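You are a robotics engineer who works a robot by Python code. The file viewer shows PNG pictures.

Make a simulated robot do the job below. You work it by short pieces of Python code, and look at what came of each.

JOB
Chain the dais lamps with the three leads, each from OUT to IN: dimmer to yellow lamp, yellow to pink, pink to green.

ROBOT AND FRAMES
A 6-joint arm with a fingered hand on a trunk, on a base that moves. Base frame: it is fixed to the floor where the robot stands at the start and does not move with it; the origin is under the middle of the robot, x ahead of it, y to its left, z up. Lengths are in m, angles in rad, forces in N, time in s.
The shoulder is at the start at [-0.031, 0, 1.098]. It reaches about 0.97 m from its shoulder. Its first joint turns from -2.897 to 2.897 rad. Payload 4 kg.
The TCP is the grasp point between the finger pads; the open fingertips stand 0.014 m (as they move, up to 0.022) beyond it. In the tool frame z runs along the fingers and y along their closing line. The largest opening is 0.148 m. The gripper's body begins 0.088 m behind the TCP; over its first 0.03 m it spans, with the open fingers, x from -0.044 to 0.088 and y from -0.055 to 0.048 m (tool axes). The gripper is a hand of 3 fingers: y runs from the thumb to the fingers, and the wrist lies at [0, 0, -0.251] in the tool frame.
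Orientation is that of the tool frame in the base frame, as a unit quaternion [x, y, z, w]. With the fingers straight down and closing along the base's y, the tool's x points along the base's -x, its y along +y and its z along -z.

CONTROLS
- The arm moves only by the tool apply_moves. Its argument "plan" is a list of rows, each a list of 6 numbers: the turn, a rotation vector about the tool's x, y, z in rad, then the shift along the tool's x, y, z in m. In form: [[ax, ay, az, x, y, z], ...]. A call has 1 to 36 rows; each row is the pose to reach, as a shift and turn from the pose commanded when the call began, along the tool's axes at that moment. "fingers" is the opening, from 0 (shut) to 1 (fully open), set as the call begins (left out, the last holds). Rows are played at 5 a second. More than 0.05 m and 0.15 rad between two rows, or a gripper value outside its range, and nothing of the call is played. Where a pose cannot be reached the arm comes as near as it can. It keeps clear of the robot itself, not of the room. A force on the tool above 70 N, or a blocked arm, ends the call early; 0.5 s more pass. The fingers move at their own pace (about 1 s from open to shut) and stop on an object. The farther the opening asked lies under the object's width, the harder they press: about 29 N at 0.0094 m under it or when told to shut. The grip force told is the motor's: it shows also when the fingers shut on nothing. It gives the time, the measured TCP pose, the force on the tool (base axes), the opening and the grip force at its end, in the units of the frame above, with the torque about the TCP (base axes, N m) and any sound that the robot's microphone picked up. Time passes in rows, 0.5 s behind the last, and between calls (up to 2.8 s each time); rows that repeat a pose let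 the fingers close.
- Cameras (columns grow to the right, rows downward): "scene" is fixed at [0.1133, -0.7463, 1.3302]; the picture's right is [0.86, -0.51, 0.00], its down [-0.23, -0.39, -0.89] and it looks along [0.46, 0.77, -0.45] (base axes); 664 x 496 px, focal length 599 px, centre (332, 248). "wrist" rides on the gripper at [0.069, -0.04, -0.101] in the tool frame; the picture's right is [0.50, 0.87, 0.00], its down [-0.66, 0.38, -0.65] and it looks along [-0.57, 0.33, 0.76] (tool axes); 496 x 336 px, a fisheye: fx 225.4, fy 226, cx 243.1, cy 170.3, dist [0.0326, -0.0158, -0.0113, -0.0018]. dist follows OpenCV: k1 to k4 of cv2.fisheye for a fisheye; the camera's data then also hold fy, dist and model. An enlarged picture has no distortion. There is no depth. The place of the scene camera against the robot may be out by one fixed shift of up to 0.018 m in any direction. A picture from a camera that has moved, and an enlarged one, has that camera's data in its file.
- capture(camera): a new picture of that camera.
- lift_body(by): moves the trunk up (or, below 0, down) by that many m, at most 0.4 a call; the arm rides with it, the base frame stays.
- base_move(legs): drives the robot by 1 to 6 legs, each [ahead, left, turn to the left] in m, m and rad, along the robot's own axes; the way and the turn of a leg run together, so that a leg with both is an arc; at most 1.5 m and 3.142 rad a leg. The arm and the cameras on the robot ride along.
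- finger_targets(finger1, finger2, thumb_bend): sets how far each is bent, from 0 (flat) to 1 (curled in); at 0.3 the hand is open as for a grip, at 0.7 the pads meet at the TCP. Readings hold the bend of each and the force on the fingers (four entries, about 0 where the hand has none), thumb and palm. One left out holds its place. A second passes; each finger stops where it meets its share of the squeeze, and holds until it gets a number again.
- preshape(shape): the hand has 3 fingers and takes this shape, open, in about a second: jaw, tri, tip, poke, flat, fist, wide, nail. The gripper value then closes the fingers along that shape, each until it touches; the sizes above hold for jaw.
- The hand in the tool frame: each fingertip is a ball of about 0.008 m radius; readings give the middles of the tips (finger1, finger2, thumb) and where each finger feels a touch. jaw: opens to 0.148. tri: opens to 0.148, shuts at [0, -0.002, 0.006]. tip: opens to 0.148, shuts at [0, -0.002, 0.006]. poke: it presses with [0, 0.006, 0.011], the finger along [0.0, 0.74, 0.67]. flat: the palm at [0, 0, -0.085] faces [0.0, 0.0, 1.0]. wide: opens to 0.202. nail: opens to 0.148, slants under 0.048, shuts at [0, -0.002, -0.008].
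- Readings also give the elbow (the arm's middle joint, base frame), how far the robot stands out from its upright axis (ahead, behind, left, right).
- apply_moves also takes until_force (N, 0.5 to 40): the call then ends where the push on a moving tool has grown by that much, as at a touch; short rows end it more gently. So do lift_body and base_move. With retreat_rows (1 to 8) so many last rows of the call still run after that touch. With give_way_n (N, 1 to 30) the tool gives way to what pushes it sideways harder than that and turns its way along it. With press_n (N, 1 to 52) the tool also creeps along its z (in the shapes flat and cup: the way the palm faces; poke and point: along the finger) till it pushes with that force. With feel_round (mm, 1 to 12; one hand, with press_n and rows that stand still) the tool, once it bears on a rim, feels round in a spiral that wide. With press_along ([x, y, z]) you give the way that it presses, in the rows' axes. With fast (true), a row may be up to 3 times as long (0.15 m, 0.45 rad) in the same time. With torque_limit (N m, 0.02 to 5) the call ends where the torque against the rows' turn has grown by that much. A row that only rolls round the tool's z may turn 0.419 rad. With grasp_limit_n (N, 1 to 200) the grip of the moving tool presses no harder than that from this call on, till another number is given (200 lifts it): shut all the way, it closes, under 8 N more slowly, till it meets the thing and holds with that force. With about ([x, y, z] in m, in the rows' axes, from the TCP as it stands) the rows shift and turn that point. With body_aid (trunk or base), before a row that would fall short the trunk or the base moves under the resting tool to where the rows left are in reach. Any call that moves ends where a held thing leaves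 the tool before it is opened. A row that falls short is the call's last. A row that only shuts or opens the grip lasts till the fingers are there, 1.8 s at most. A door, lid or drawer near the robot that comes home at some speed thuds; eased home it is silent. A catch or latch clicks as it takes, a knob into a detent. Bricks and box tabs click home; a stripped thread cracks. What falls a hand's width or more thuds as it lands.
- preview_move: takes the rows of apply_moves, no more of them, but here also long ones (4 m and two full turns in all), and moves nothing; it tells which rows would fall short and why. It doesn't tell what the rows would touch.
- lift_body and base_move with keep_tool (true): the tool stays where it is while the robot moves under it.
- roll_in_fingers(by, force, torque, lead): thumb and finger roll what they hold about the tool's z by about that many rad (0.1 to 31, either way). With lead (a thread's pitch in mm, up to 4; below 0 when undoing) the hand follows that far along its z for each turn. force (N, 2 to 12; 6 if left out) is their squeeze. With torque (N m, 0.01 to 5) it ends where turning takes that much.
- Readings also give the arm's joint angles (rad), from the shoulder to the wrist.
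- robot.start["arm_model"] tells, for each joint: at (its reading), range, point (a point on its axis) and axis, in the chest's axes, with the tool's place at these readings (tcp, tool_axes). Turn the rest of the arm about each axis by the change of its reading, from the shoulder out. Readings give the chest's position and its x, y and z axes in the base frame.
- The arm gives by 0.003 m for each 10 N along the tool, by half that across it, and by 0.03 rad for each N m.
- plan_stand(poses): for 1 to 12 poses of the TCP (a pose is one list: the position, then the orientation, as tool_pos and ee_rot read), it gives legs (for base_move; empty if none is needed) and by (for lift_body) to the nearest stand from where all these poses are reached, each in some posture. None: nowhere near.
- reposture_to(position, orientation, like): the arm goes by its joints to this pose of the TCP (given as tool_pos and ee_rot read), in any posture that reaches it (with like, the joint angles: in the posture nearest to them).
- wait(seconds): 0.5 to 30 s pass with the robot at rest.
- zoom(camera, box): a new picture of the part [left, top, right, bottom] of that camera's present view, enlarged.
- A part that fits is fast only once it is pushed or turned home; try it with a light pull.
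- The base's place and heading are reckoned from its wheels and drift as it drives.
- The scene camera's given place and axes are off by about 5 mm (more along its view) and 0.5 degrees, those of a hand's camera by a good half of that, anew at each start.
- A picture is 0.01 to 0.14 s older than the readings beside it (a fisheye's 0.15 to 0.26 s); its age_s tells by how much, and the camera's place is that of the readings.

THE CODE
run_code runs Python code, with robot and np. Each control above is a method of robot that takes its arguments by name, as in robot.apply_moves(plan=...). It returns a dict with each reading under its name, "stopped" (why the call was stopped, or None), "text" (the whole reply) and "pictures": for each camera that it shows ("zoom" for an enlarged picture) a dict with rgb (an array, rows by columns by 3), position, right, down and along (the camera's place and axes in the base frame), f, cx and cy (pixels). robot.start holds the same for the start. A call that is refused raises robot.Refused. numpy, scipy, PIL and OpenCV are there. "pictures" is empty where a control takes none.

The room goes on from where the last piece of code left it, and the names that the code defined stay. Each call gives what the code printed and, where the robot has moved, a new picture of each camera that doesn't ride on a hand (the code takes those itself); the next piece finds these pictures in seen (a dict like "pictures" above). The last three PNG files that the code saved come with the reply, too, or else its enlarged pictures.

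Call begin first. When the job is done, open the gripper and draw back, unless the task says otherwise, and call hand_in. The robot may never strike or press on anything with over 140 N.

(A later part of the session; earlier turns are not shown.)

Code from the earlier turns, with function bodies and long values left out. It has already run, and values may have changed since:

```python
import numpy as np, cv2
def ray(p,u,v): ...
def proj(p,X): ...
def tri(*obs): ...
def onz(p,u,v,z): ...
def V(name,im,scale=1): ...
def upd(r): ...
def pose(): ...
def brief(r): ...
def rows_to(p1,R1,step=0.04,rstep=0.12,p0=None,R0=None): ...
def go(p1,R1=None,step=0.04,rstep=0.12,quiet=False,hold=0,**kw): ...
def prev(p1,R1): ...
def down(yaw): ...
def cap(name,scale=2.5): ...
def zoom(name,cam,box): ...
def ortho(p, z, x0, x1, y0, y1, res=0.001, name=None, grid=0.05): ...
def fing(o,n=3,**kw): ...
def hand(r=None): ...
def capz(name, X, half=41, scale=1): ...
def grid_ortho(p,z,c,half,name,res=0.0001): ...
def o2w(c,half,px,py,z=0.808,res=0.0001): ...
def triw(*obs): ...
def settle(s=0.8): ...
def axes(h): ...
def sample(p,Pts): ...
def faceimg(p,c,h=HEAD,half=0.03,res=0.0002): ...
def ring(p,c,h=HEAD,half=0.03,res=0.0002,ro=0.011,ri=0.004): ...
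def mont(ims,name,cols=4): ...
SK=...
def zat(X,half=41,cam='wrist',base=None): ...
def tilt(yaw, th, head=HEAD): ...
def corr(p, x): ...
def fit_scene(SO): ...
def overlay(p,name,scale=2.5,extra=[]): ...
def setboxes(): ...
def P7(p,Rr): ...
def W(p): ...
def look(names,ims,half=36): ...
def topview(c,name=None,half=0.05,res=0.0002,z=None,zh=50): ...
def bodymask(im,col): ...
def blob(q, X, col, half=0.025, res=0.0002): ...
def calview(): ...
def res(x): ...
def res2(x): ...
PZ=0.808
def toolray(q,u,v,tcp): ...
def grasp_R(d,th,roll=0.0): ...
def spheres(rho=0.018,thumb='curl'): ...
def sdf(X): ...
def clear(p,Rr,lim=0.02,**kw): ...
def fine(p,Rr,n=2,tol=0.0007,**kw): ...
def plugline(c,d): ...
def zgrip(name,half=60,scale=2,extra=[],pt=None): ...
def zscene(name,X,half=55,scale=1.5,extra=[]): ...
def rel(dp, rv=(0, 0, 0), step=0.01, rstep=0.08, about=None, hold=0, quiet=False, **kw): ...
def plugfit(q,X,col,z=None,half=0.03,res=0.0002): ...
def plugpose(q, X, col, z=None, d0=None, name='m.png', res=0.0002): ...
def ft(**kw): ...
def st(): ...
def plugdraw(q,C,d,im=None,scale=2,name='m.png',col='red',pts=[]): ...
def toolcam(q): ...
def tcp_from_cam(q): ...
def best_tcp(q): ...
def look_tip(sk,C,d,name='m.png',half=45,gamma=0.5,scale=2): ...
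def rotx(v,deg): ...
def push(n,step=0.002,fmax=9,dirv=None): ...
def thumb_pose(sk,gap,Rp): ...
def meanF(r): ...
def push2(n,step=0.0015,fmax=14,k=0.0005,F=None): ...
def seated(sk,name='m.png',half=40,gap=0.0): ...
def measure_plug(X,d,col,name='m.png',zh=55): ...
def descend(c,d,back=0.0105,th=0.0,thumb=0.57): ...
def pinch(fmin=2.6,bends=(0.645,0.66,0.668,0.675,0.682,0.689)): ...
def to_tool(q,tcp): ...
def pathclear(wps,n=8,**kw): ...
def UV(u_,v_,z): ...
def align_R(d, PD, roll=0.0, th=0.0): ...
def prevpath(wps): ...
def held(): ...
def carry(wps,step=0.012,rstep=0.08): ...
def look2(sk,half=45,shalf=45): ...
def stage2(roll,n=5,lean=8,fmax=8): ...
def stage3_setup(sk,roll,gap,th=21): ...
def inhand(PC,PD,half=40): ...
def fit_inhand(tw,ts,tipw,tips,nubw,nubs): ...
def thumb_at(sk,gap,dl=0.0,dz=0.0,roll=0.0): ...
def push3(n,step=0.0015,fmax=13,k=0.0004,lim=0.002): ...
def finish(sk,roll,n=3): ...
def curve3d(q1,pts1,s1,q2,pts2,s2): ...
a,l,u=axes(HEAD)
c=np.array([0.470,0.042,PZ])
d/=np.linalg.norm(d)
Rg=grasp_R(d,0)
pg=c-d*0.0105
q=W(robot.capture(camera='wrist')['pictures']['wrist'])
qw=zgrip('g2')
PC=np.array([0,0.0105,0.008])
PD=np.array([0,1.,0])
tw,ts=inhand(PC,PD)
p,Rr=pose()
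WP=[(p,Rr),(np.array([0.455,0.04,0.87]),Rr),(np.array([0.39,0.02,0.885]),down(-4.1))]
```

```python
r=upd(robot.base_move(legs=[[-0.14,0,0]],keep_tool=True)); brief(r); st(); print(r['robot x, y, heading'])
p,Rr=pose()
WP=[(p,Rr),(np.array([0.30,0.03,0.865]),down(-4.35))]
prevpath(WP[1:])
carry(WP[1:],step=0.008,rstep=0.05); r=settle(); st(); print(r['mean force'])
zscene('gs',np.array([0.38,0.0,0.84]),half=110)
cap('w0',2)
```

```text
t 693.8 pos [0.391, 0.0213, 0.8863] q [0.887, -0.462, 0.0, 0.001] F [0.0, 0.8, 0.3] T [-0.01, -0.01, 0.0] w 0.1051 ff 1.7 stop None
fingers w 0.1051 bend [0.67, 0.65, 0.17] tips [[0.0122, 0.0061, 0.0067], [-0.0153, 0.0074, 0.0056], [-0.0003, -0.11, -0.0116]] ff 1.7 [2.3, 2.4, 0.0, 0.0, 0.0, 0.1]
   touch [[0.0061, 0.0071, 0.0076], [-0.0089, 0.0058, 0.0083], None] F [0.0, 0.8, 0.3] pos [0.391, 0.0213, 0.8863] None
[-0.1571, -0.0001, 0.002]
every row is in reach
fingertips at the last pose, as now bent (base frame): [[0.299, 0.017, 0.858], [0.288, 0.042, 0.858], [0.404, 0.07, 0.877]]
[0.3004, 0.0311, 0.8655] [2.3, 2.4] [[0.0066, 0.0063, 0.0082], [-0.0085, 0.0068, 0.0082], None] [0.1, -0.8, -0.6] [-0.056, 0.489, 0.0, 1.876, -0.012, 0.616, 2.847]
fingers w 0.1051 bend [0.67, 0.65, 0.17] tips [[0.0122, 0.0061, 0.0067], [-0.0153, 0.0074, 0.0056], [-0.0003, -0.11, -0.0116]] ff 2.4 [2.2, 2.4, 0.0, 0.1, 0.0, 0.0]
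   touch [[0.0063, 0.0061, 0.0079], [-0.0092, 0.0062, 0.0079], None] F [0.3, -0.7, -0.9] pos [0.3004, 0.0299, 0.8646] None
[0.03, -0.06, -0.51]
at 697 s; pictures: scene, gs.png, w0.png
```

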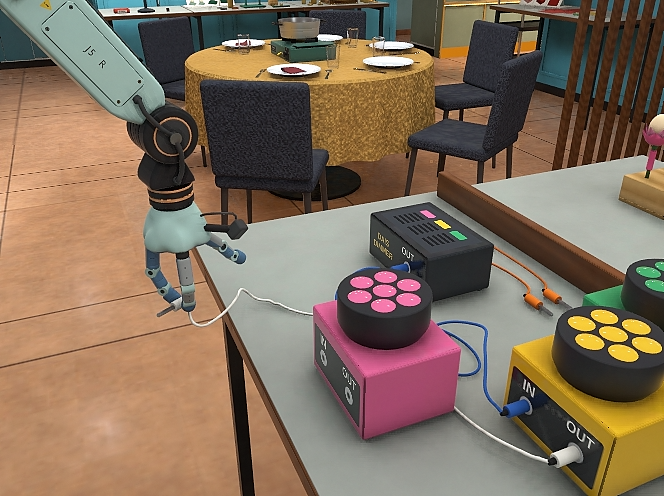

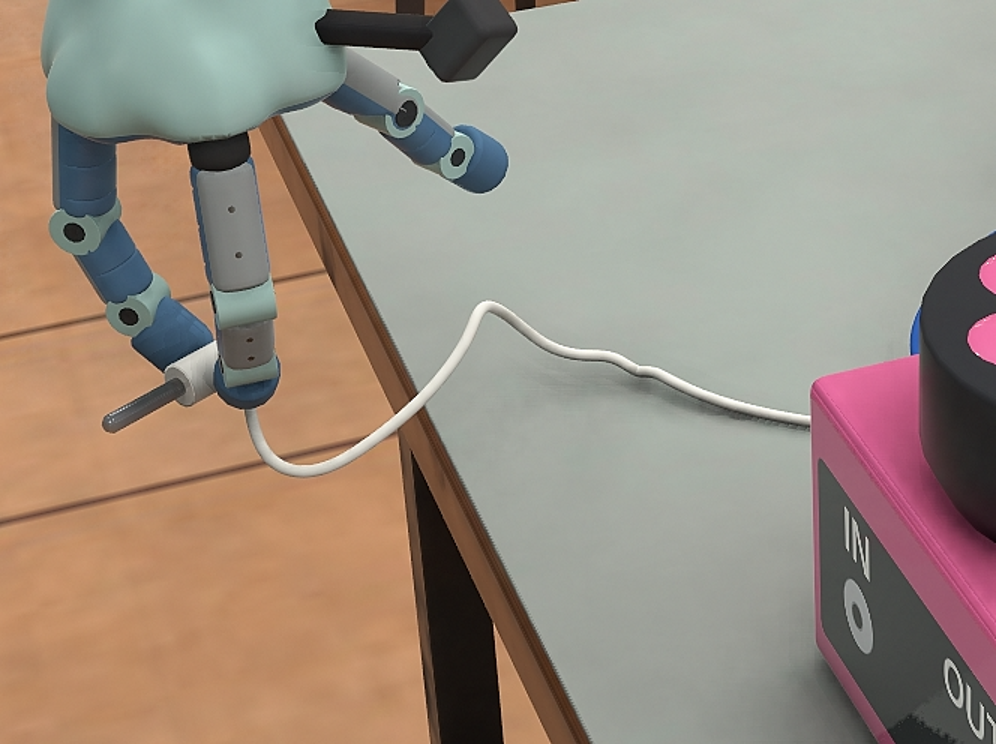

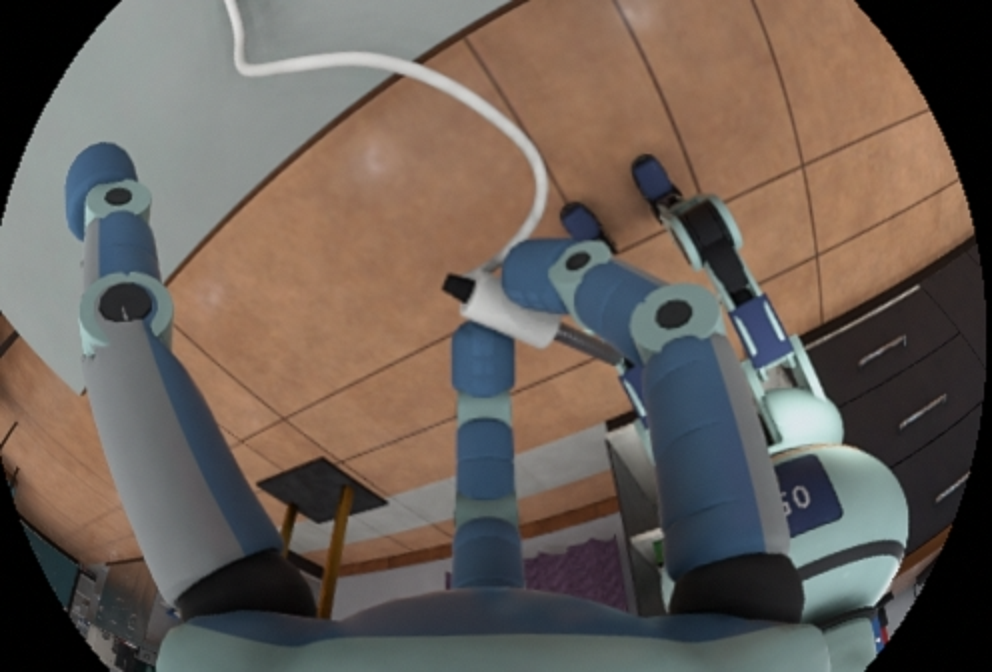

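```python
p,Rr=pose()
r=rel([-0.05,0.015,0],step=0.003,until_force=1.5); r=settle(); st(); print(r['mean force'])
zscene('gs',np.array([0.36,0.0,0.84]),half=120)
cap('w0',2)
```

```text
t 701.3 pos [0.2494, 0.0455, 0.8662] q [0.824, -0.567, 0.002, -0.002] F [0.6, 0.0, 0.4] T [0.05, -0.01, 0.0] w 0.1051 ff 2.7 stop None
fingers w 0.1051 bend [0.67, 0.65, 0.17] tips [[0.0122, 0.0061, 0.0067], [-0.0153, 0.0074, 0.0056], [-0.0003, -0.11, -0.0116]] ff 2.5 [2.3, 2.4, 0.0, 0.1, 0.0, 0.0]
   touch [[0.0061, 0.0065, 0.008], [-0.009, 0.0055, 0.0082], None] F [0.2, -0.3, -0.4] pos [0.2496, 0.0453, 0.8661] None
[0.34, 0.11, -0.21]
at 702 s; pictures: scene, gs.png, w0.png
```

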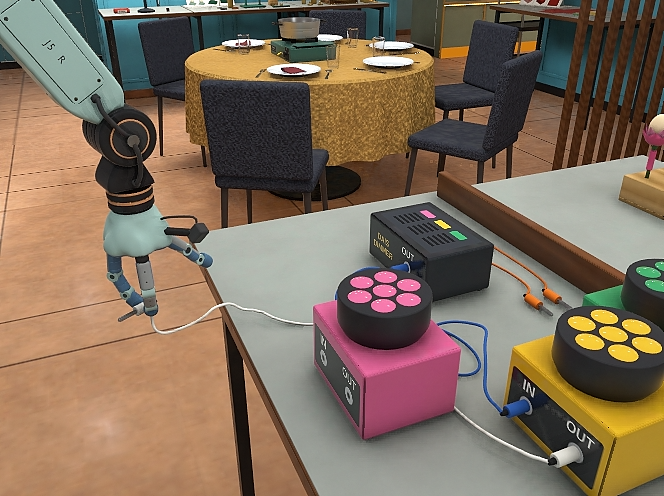

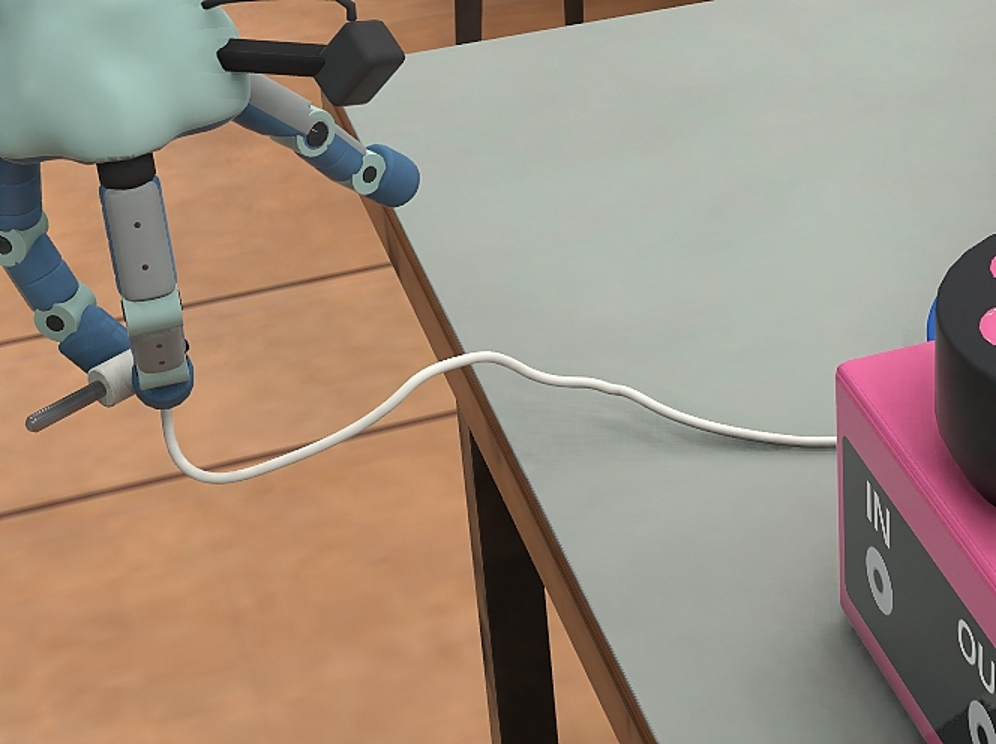

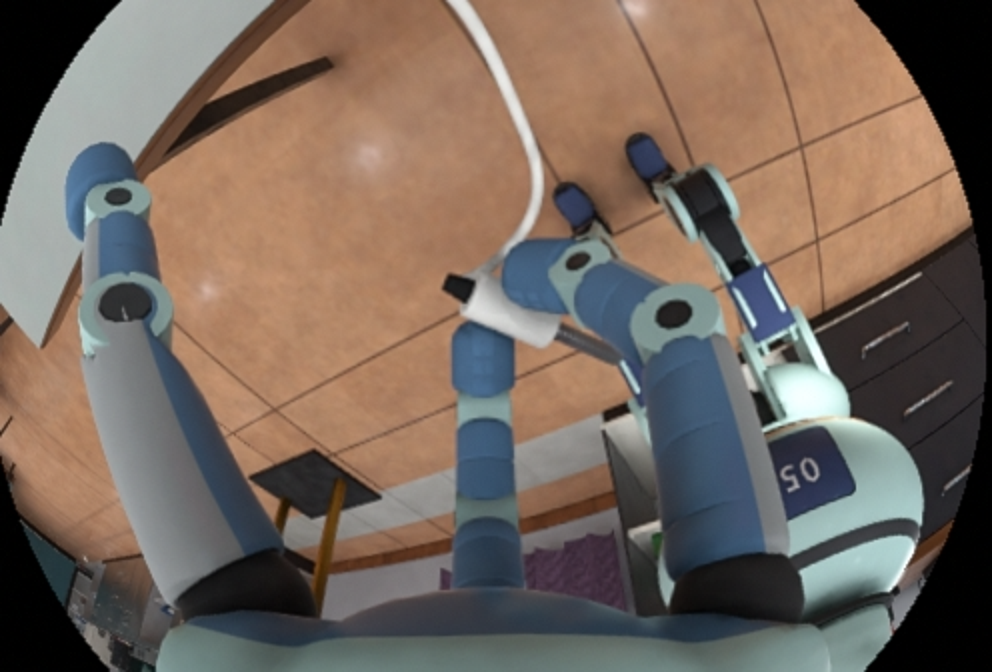

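```python
r=rel([-0.024,0.008,0],step=0.002,until_force=1.5); r=settle(1.5); st(); print(r['mean force'])
zscene('gs',np.array([0.35,0.0,0.84]),half=130)
cap('w0',2)
```

```text
t 705.1 pos [0.2261, 0.0538, 0.8647] q [0.824, -0.567, 0.002, -0.002] F [-0.3, 0.0, -0.4] T [-0.02, 0.03, -0.01] w 0.1051 ff 2.6 stop None
fingers w 0.1051 bend [0.67, 0.65, 0.17] tips [[0.0122, 0.0061, 0.0067], [-0.0153, 0.0074, 0.0056], [-0.0003, -0.11, -0.0116]] ff 2.3 [2.3, 2.4, 0.0, 0.0, 0.0, 0.0]
   touch [[0.0058, 0.006, 0.0093], [-0.0091, 0.006, 0.0079], None] F [0.0, -0.8, 0.1] pos [0.2261, 0.0537, 0.8646] None
[0.13, -0.1, -0.22]
at 707 s; pictures: scene, gs.png, w0.png
```

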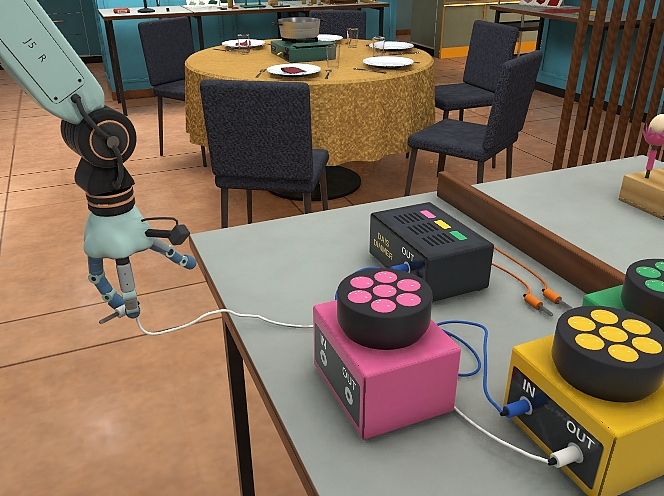

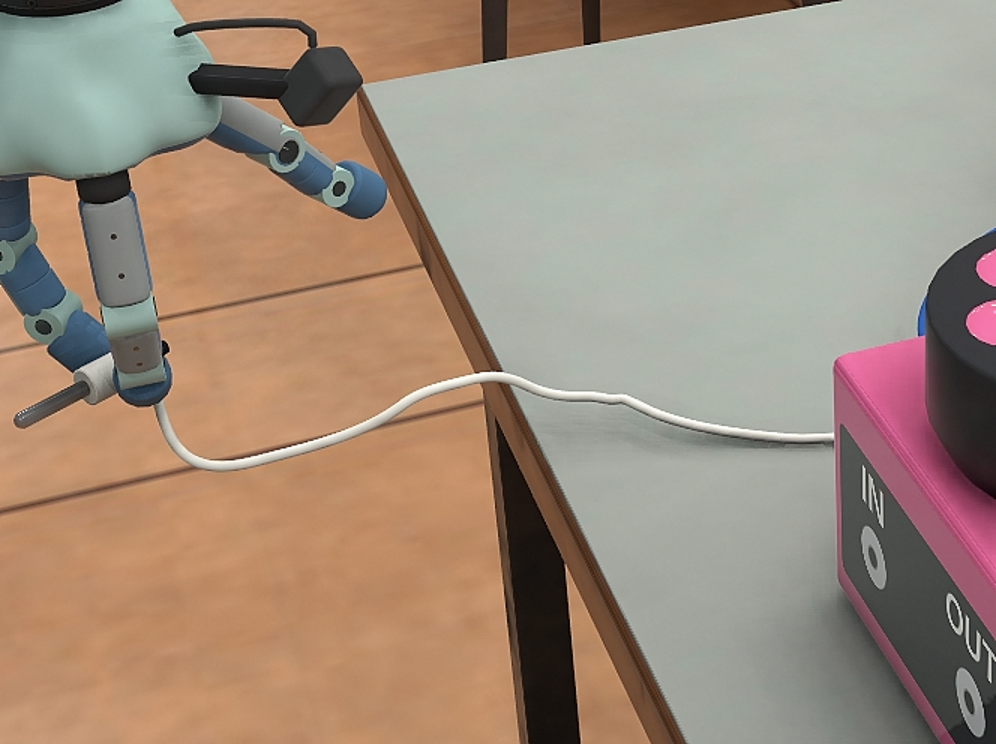

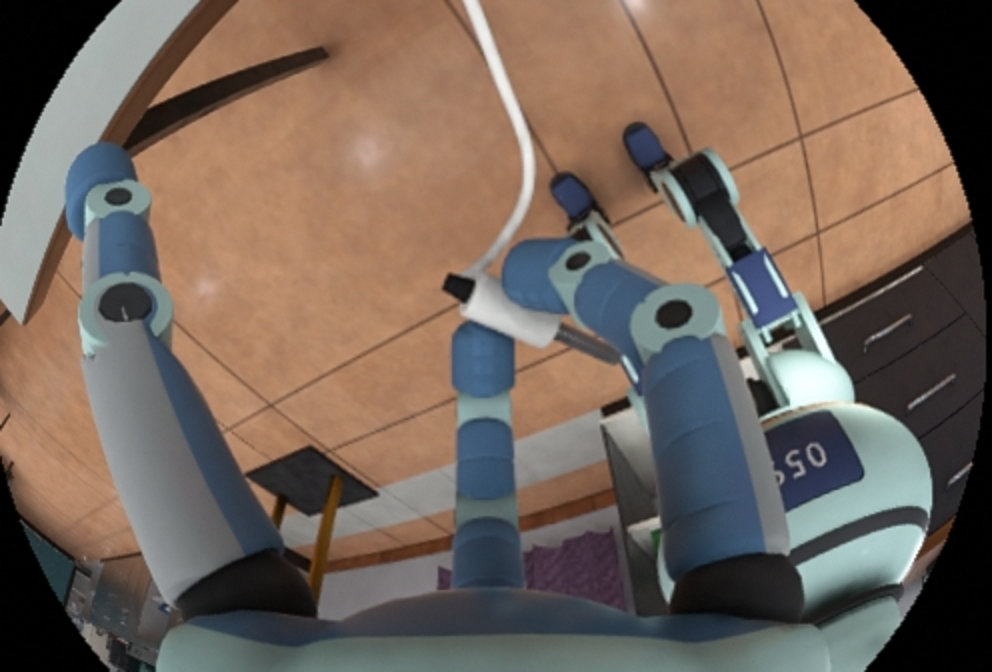

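```python
r=rel([-0.015,0.005,0],step=0.002,until_force=1.5); r=settle(1.5); st(); print(r['mean force'])
zscene('gs1',np.array([0.35,0.0,0.84]),half=130)
p,Rr=pose()
yw=lambda deg: down(np.radians(deg-450))
WP=[(p,Rr),(np.array([0.21,-0.03,0.865]),yw(235)),(np.array([0.225,-0.12,0.865]),yw(280))]
prevpath(WP[1:])
if held(): carry(WP[1:],step=0.008,rstep=0.06); r=settle(); st(); print(r['mean force'])
zscene('gs',np.array([0.33,-0.07,0.84]),half=130)
cap('w0',2)
```

```text
t 708.5 pos [0.2121, 0.0587, 0.8673] q [0.823, -0.568, 0.002, -0.002] F [-1.3, 0.0, 0.1] T [0.0, 0.03, 0.01] w 0.1051 ff 2.0 stop None
fingers w 0.1051 bend [0.67, 0.65, 0.17] tips [[0.0122, 0.0061, 0.0067], [-0.0153, 0.0074, 0.0056], [-0.0003, -0.11, -0.0116]] ff 2.2 [2.2, 2.4, 0.1, 0.1, 0.0, 0.1]
   touch [[0.0063, 0.0057, 0.008], [-0.0093, 0.0063, 0.0075], None] F [-0.5, 0.5, 0.2] pos [0.2123, 0.0586, 0.8673] None
[-0.13, -0.05, -0.01]
every row is in reach
fingertips at the last pose, as now bent (base frame): [[0.236, -0.124, 0.856], [0.21, -0.13, 0.856], [0.204, -0.011, 0.875]]
[0.2077, -0.0291, 0.8647] [2.4, 2.2] [[0.0064, 0.0058, 0.0077], [-0.0091, 0.0057, 0.0082], None] [-0.4, 0.0, -0.3] [0.084, 0.344, 0.0, 2.19, 0.028, 0.457, 2.08]
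[0.2266, -0.1203, 0.8631] [2.2, 2.3] [[0.0055, 0.0052, 0.0078], [-0.009, 0.0058, 0.0087], None] [0.6, -1.2, -0.2] [0.298, 0.401, 0.0, 2.086, 0.105, 0.503, 1.014]
fingers w 0.1051 bend [0.67, 0.65, 0.17] tips [[0.0122, 0.0061, 0.0067], [-0.0153, 0.0074, 0.0056], [-0.0003, -0.11, -0.0116]] ff 2.5 [2.3, 2.3, 0.0, 0.0, 0.0, 0.1]
   touch [[0.0054, 0.0063, 0.0086], [-0.0086, 0.0065, 0.0077], None] F [-0.2, 0.9, -0.6] pos [0.2267, -0.1202, 0.8631] None
[-0.01, 0.03, -0.01]
at 717 s; pictures: scene, gs1.png, gs.png, w0.png
```

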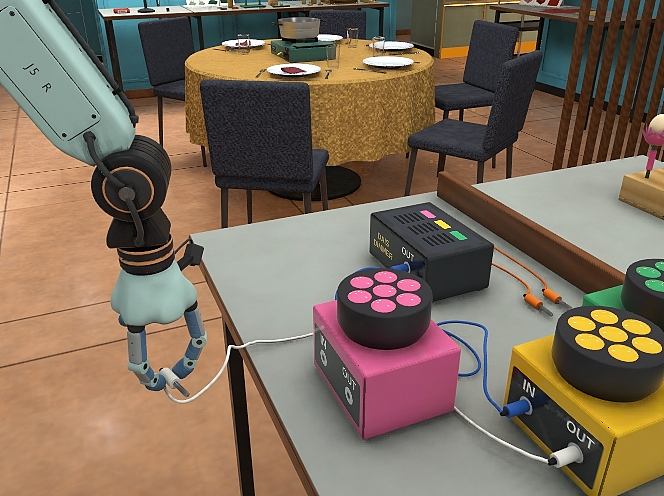

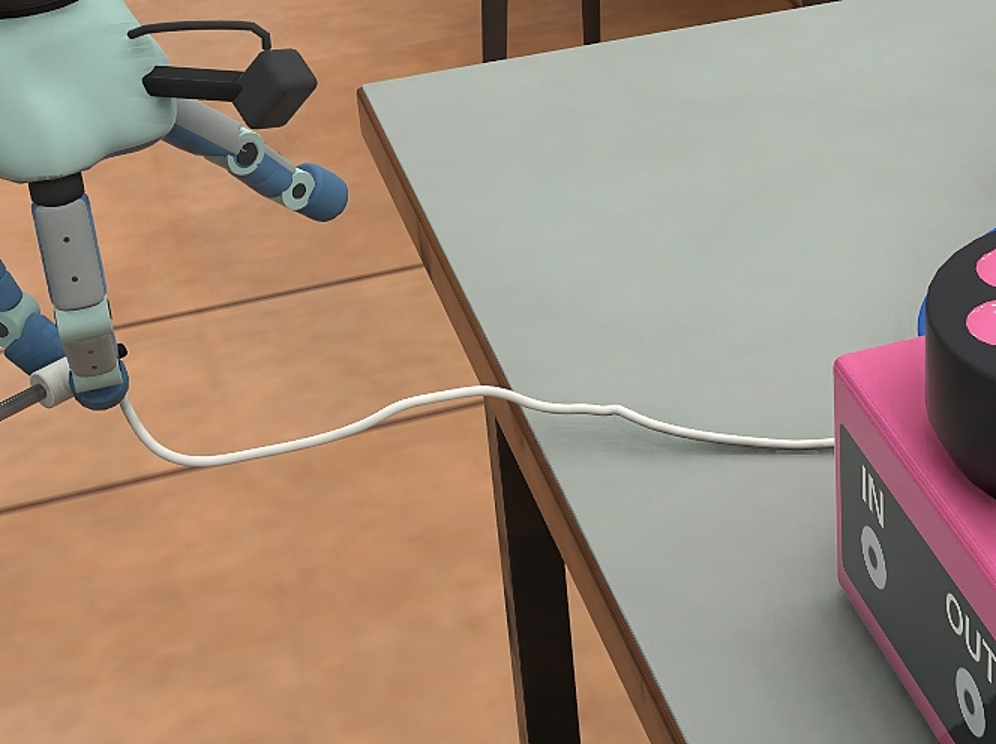

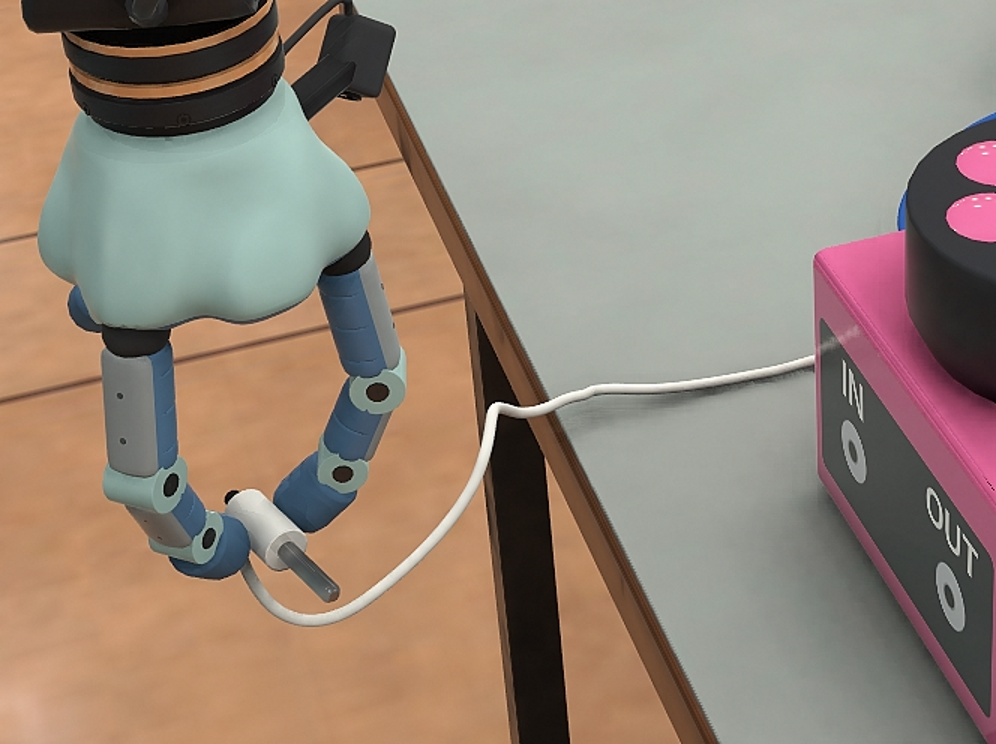

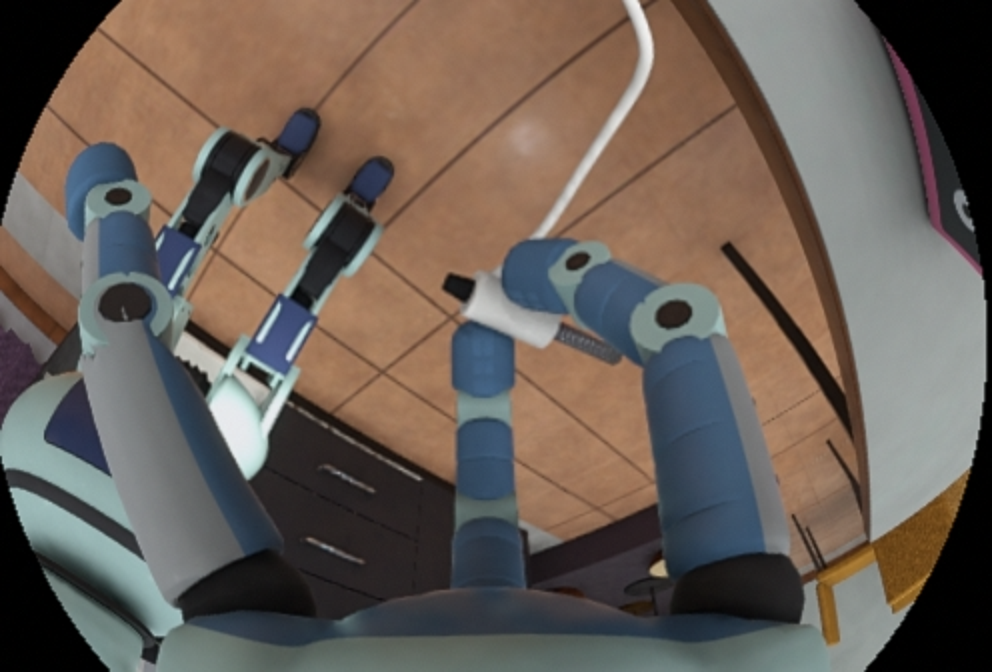

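```python
ft(thumb_bend=0.4); ft(thumb_bend=0.57); ft(thumb_bend=0.57)
p,Rr=pose()
WP=[(p,Rr),(np.array([0.26,-0.20,0.87]),yw(320)),(np.array([0.31,-0.21,0.87]),yw(345)),(np.array([0.335,-0.175,0.87]),yw(352.7))]
print(pathclear(WP,thumb=0.034)); prevpath(WP[1:])
if held(): carry(WP[1:],step=0.008,rstep=0.06); r=settle(); st(); print(r['mean force'])
cap('w0',2)
PC=np.array([-0.001,0.008,0.008])
tw,ts=inhand(PC,PD)
```

```text
fingers w 0.0849 bend [0.67, 0.65, 0.31] tips [[0.0111, 0.0046, 0.0062], [-0.0153, 0.0052, 0.0081], [-0.0001, -0.0933, 0.0005]] ff 2.8 [2.2, 2.3, 0.1, 0.1, 0.0, 0.0]
   touch [[0.0063, 0.0051, 0.0083], [-0.0089, 0.0056, 0.0089], None] F [-0.5, -0.2, -0.1] pos [0.2267, -0.1202, 0.8631] None
fingers w 0.0591 bend [0.68, 0.65, 0.33] tips [[0.0111, 0.0046, 0.0062], [-0.0146, 0.0042, 0.0079], [-0.0004, -0.0683, 0.0112]] ff 1.9 [2.1, 2.2, 0.0, 0.0, 0.0, 0.0]
   touch [[0.0063, 0.0052, 0.0078], [-0.0085, 0.0038, 0.0083], None] F [0.4, 0.1, 0.6] pos [0.2267, -0.1202, 0.8631] None
fingers w 0.0438 bend [0.68, 0.65, 0.56] tips [[0.0111, 0.0046, 0.0062], [-0.0151, 0.0024, 0.0082], [0.0, -0.0528, 0.0112]] ff 1.8 [2.0, 1.9, 0.0, 0.0, 0.1, 0.0]
   touch [[0.0061, 0.0039, 0.0081], [-0.0096, 0.0048, 0.009], None] F [-0.5, 0.0, 0.2] pos [0.2267, -0.1202, 0.8631] None
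{}
every row is in reach
fingertips at the last pose, as now bent (base frame): [[0.341, -0.164, 0.864], [0.336, -0.191, 0.862], [0.282, -0.169, 0.858]]
[0.2596, -0.2014, 0.8707] [1.9, 2.0] [[0.006, 0.0045, 0.0077], [-0.0082, 0.0042, 0.0096], None] [-0.5, -0.1, -0.1] [0.436, 0.499, 0.0, 1.861, 0.103, 0.651, 0.194]
[0.3085, -0.2091, 0.8698] [1.9, 2.0] [[0.0064, 0.0043, 0.0078], [-0.0089, 0.0044, 0.0089], None] [0.1, 0.5, -0.4] [0.414, 0.588, 0.0, 1.677, 0.094, 0.733, -0.216]
[0.3375, -0.1741, 0.8705] [2.0, 2.0] [[0.006, 0.0041, 0.0081], [-0.0083, 0.0039, 0.0097], None] [-1.0, -0.5, -0.5] [0.332, 0.611, 0.0, 1.62, 0.07, 0.764, -0.246]
fingers w 0.0426 bend [0.68, 0.65, 0.57] tips [[0.0111, 0.0046, 0.0062], [-0.0151, 0.0024, 0.0082], [0.0001, -0.0521, 0.0121]] ff 2.1 [1.9, 2.0, 0.0, 0.0, 0.0, 0.1]
   touch [[0.006, 0.0037, 0.0073], [-0.009, 0.0041, 0.0095], None] F [0.2, -0.4, 0.6] pos [0.3374, -0.1744, 0.8705] None
[-0.08, -0.01, -0.39]
at 727 s; pictures: scene, w0.png, g2.png, gs.png
```

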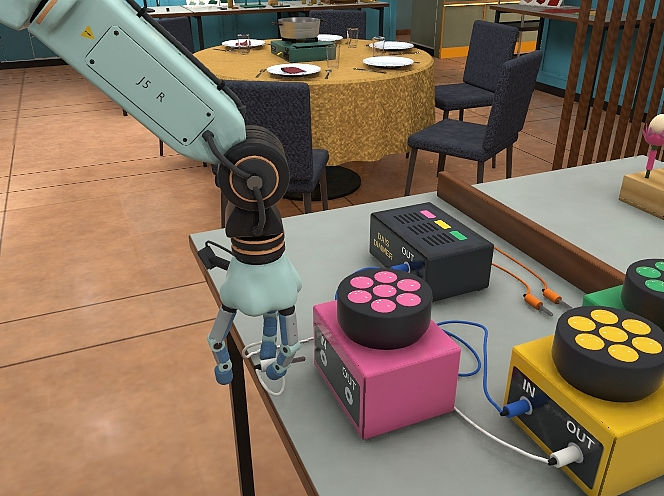

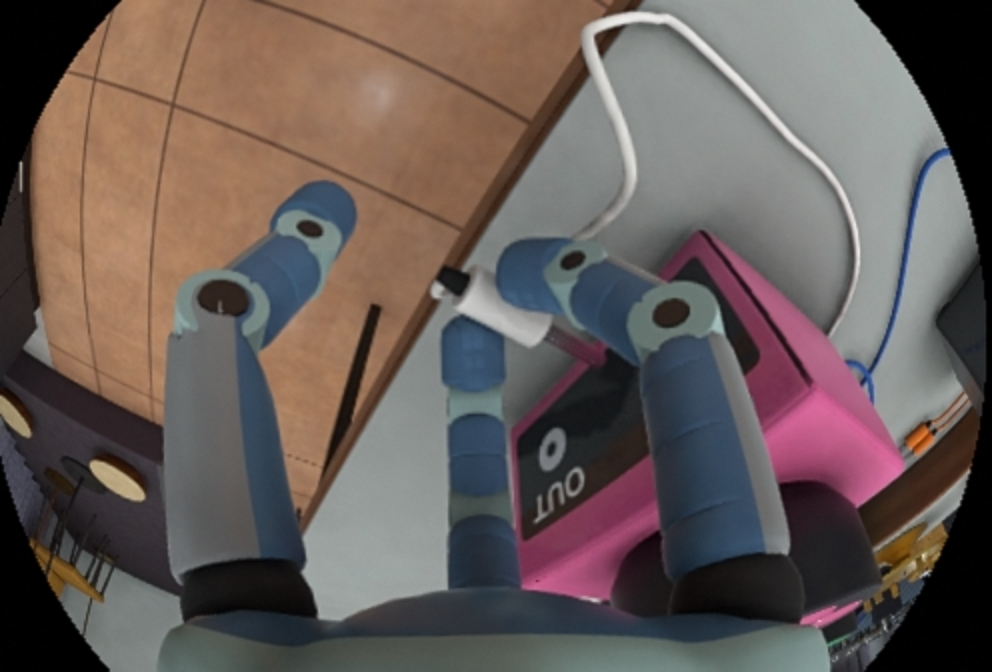

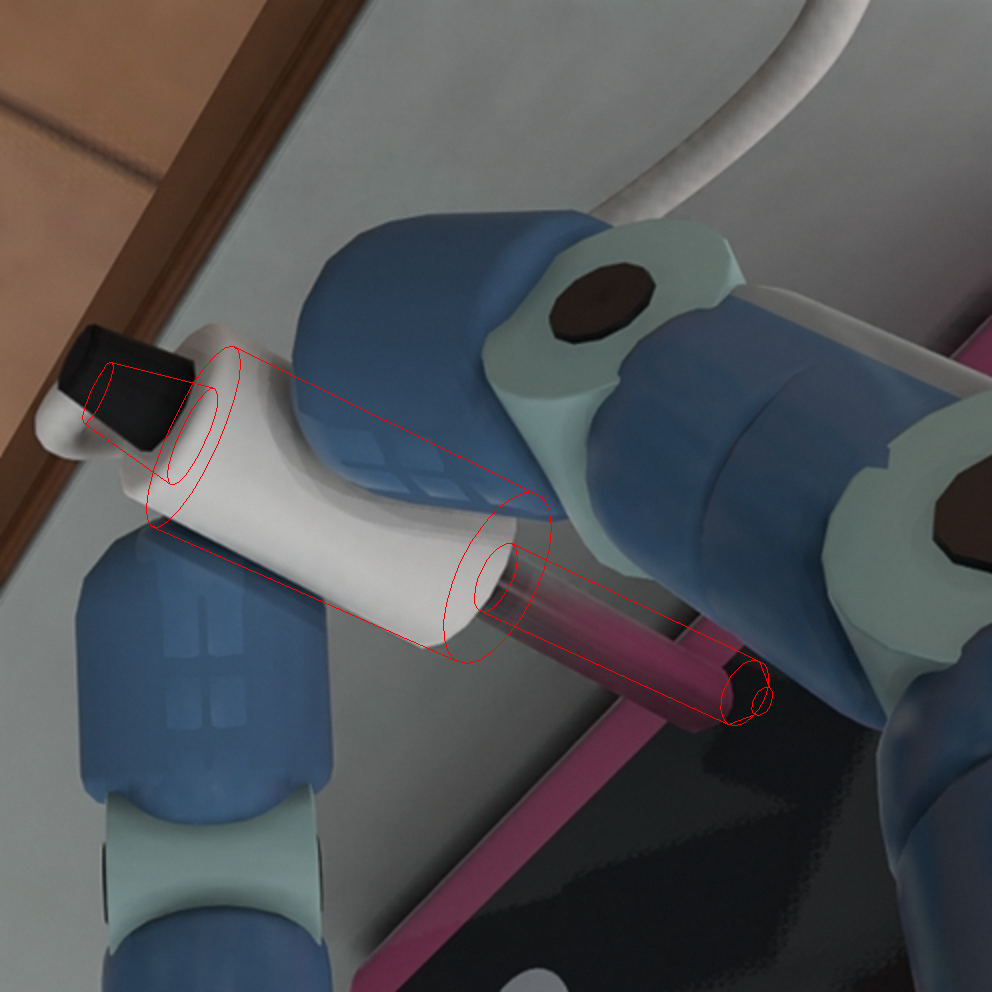

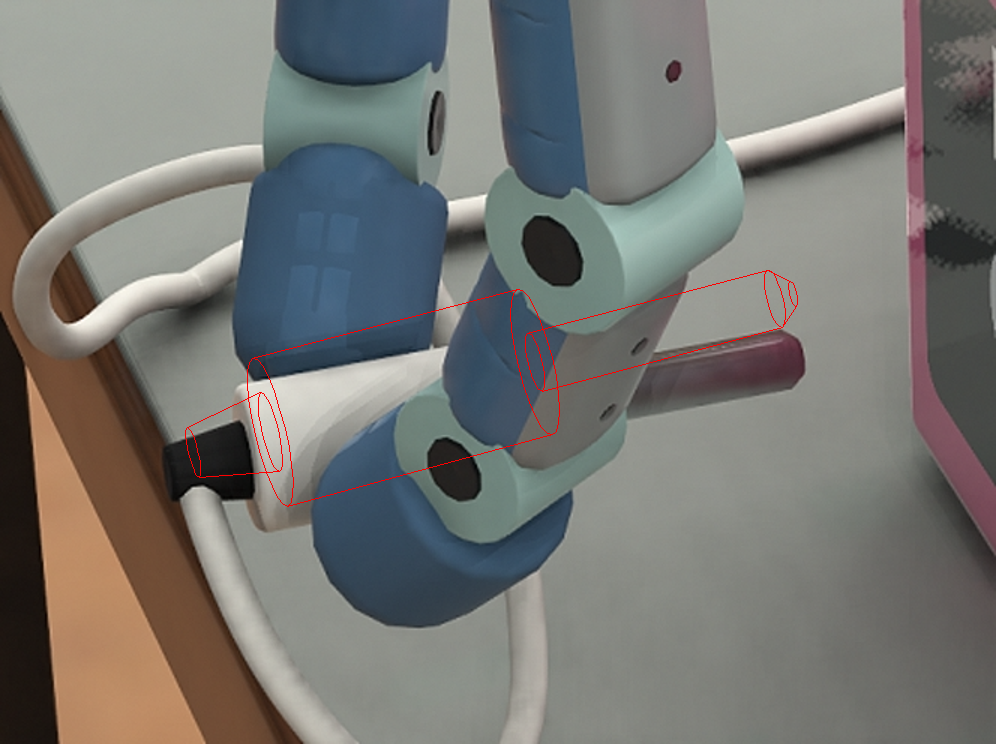

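```python
PC,PD=fit_inhand(tw,ts,(724,706),(801,358),(76,357),(171,471))
plugdraw(tw,PC,PD,name='g2.png'); plugdraw(ts,PC,PD,scale=1.5,name='gs.png')
```

```text
tip [-0.0055  0.0497  0.0121] nub [-0.0003 -0.0162  0.0102] [0.0009, 0.0009] [0.0, 0.0] len 0.0662 C [-0.0022  0.0078  0.0109] d [-0.079   0.9964  0.0294]
at 727 s; pictures: g2.png, gs.png
```

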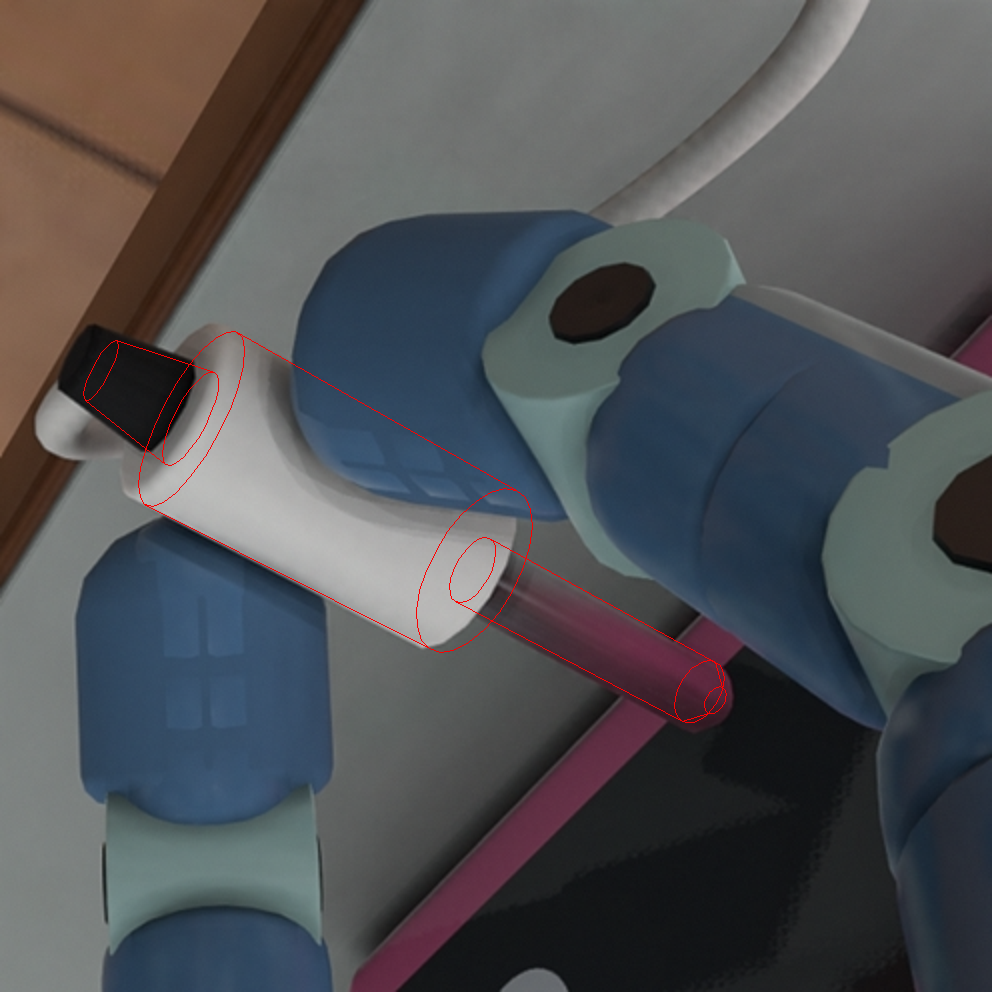

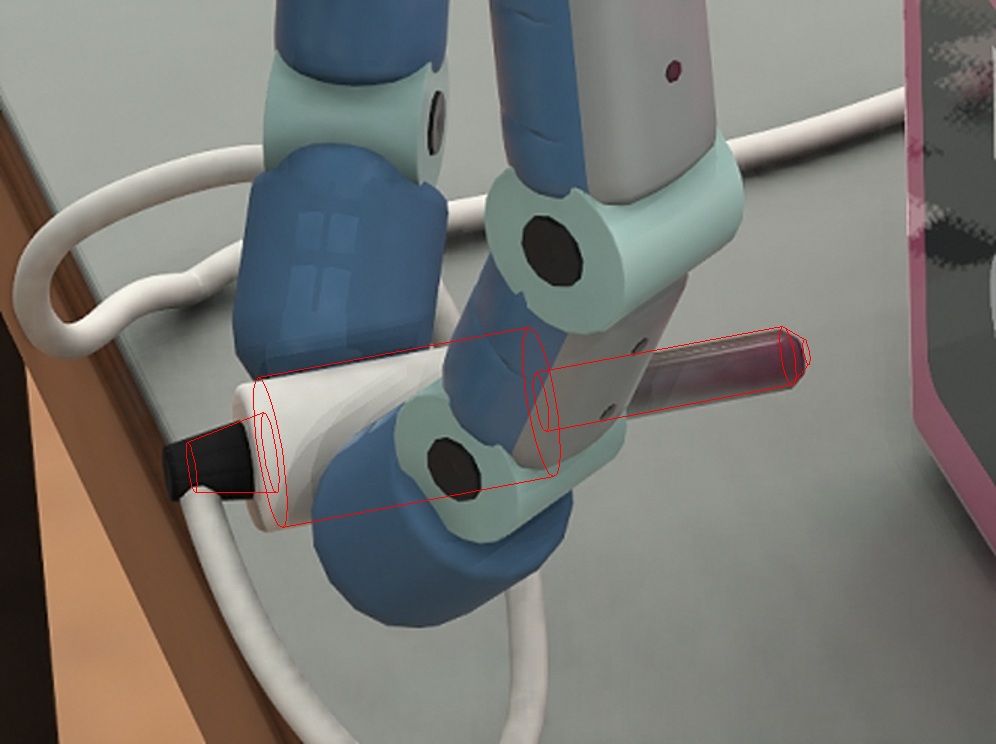

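```python
PC=np.array([-0.0012,0.0054,0.0093])
sk='pIN'; roll=0.0
Ri=align_R(a,PD,roll); p_pre=SK[sk]-a*0.018-Ri.apply(PC+PD*0.0435)
WP=[pose(),(p_pre,Ri)]
print(p_pre,pathclear(WP,thumb=0.05), clear(p_pre+a*0.035,Ri,thumb=0.05)); prevpath(WP[1:])
carry(WP[1:],step=0.004,rstep=0.03); settle(); st()
look2(sk)
```

```text
[ 0.3494 -0.1709  0.8521] {'pin-p': 0.0122} {'f2-p': -0.0058, 'palm-p': -0.0047, 'f1-p': 0.0019}
every row is in reach
fingertips at the last pose, as now bent (base frame): [[0.354, -0.159, 0.846], [0.351, -0.186, 0.844], [0.297, -0.169, 0.838]]
[0.3495, -0.1716, 0.8505] [2.0, 2.0] [[0.0062, 0.0041, 0.0073], [-0.0088, 0.0038, 0.0106], None] [0.3, 0.4, -0.2] [0.323, 0.653, 0.0, 1.606, 0.086, 0.709, -0.333]
fingers w 0.0426 bend [0.68, 0.65, 0.57] tips [[0.0111, 0.0046, 0.0062], [-0.0151, 0.0024, 0.0082], [0.0001, -0.0521, 0.0121]] ff 2.6 [1.9, 2.1, 0.0, 0.0, 0.0, 0.0]
   touch [[0.0063, 0.0041, 0.008], [-0.009, 0.0037, 0.0095], None] F [0.2, -0.4, 0.9] pos [0.3492, -0.1713, 0.8507] None
tip->socket a,l,u (mm) [19.3  1.1  1.2] socket in tool [-0.0051  0.0666  0.0099]
at 729 s; pictures: scene, m.png, gs.png
```

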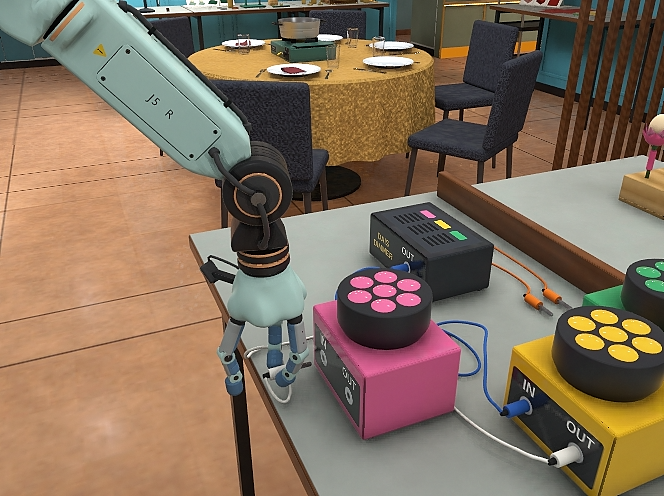

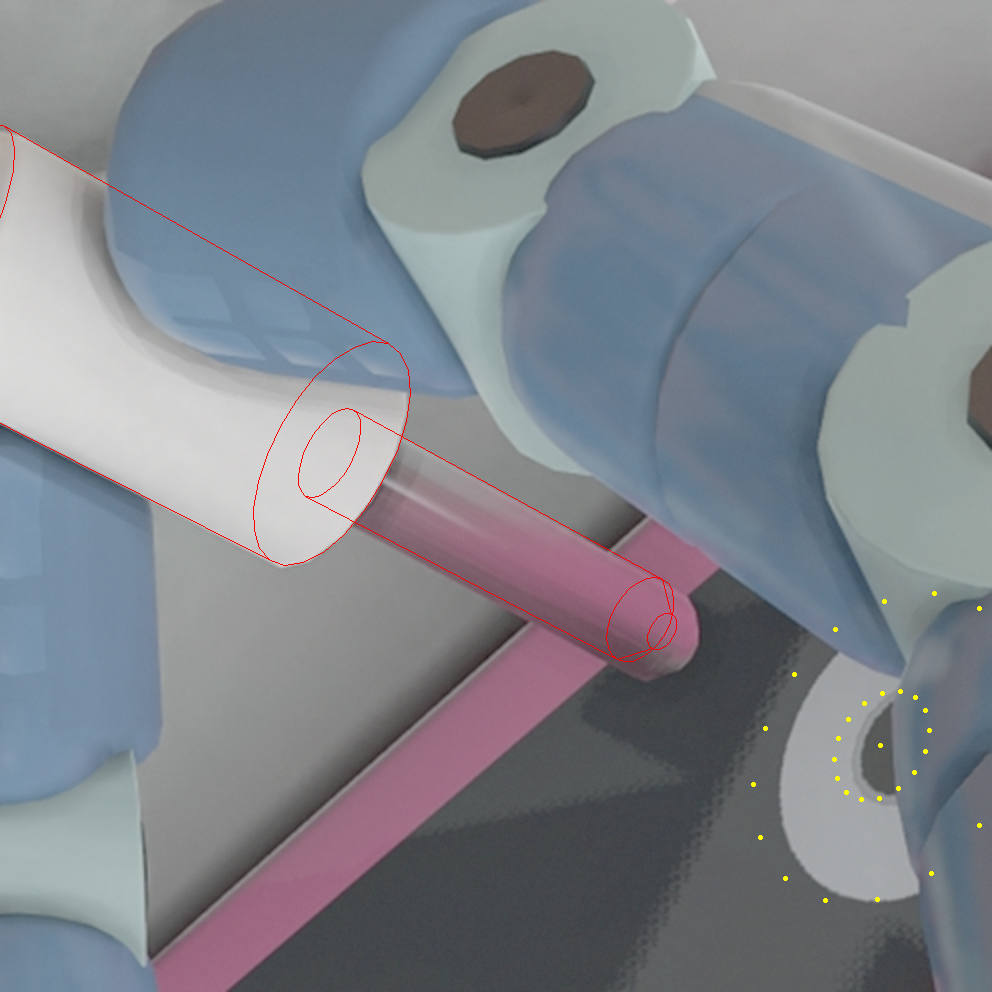

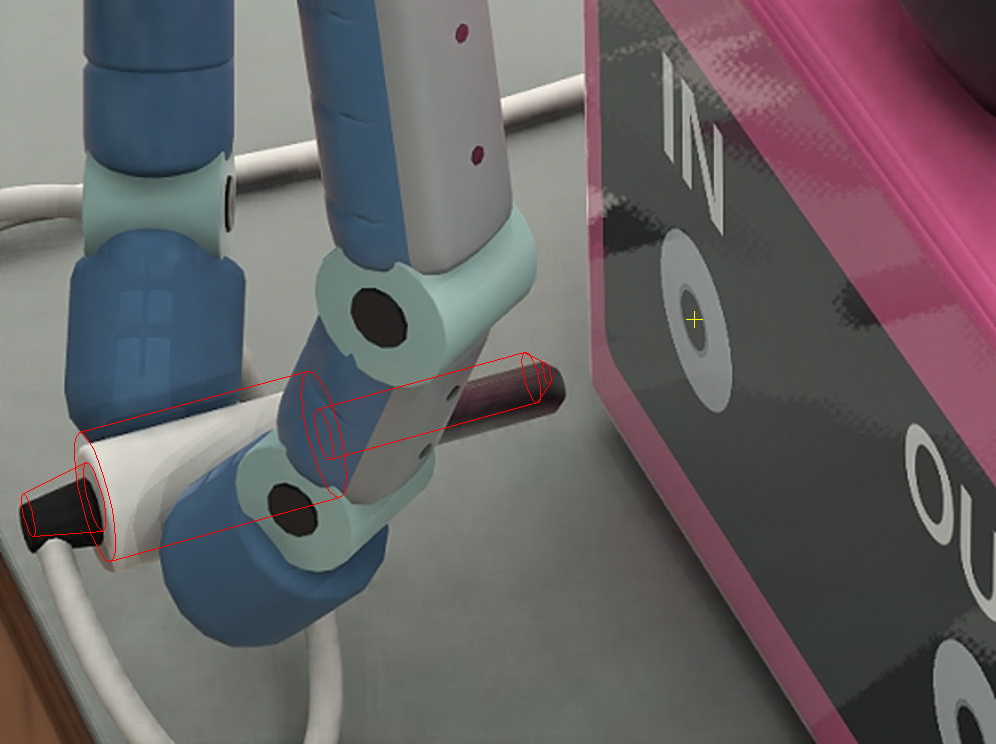

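```python
rel(a*0.014+l*0.0015+u*0.0018,step=0.002,hold=1); settle(); st()
look2(sk,shalf=35)
```

```text
t 731.2 pos [0.3631, -0.1728, 0.8522] q [0.722, 0.692, 0.01, 0.011] F [-0.5, 0.1, -0.9] T [-0.01, 0.02, 0.02] w 0.0426 ff 2.1 stop None
fingers w 0.0426 bend [0.68, 0.65, 0.57] tips [[0.0111, 0.0046, 0.0062], [-0.0151, 0.0024, 0.0082], [0.0001, -0.0521, 0.0121]] ff 2.2 [1.9, 2.1, 0.1, 0.0, 0.0, 0.0]
   touch [[0.0063, 0.004, 0.0079], [-0.009, 0.004, 0.0099], None] F [-0.1, -0.1, 0.6] pos [0.3628, -0.1728, 0.8521] None
tip->socket a,l,u (mm) [ 5.4 -0.4 -0.3] socket in tool [-0.0054  0.0526  0.011 ]
at 732 s; pictures: scene, m.png, gs.png
```

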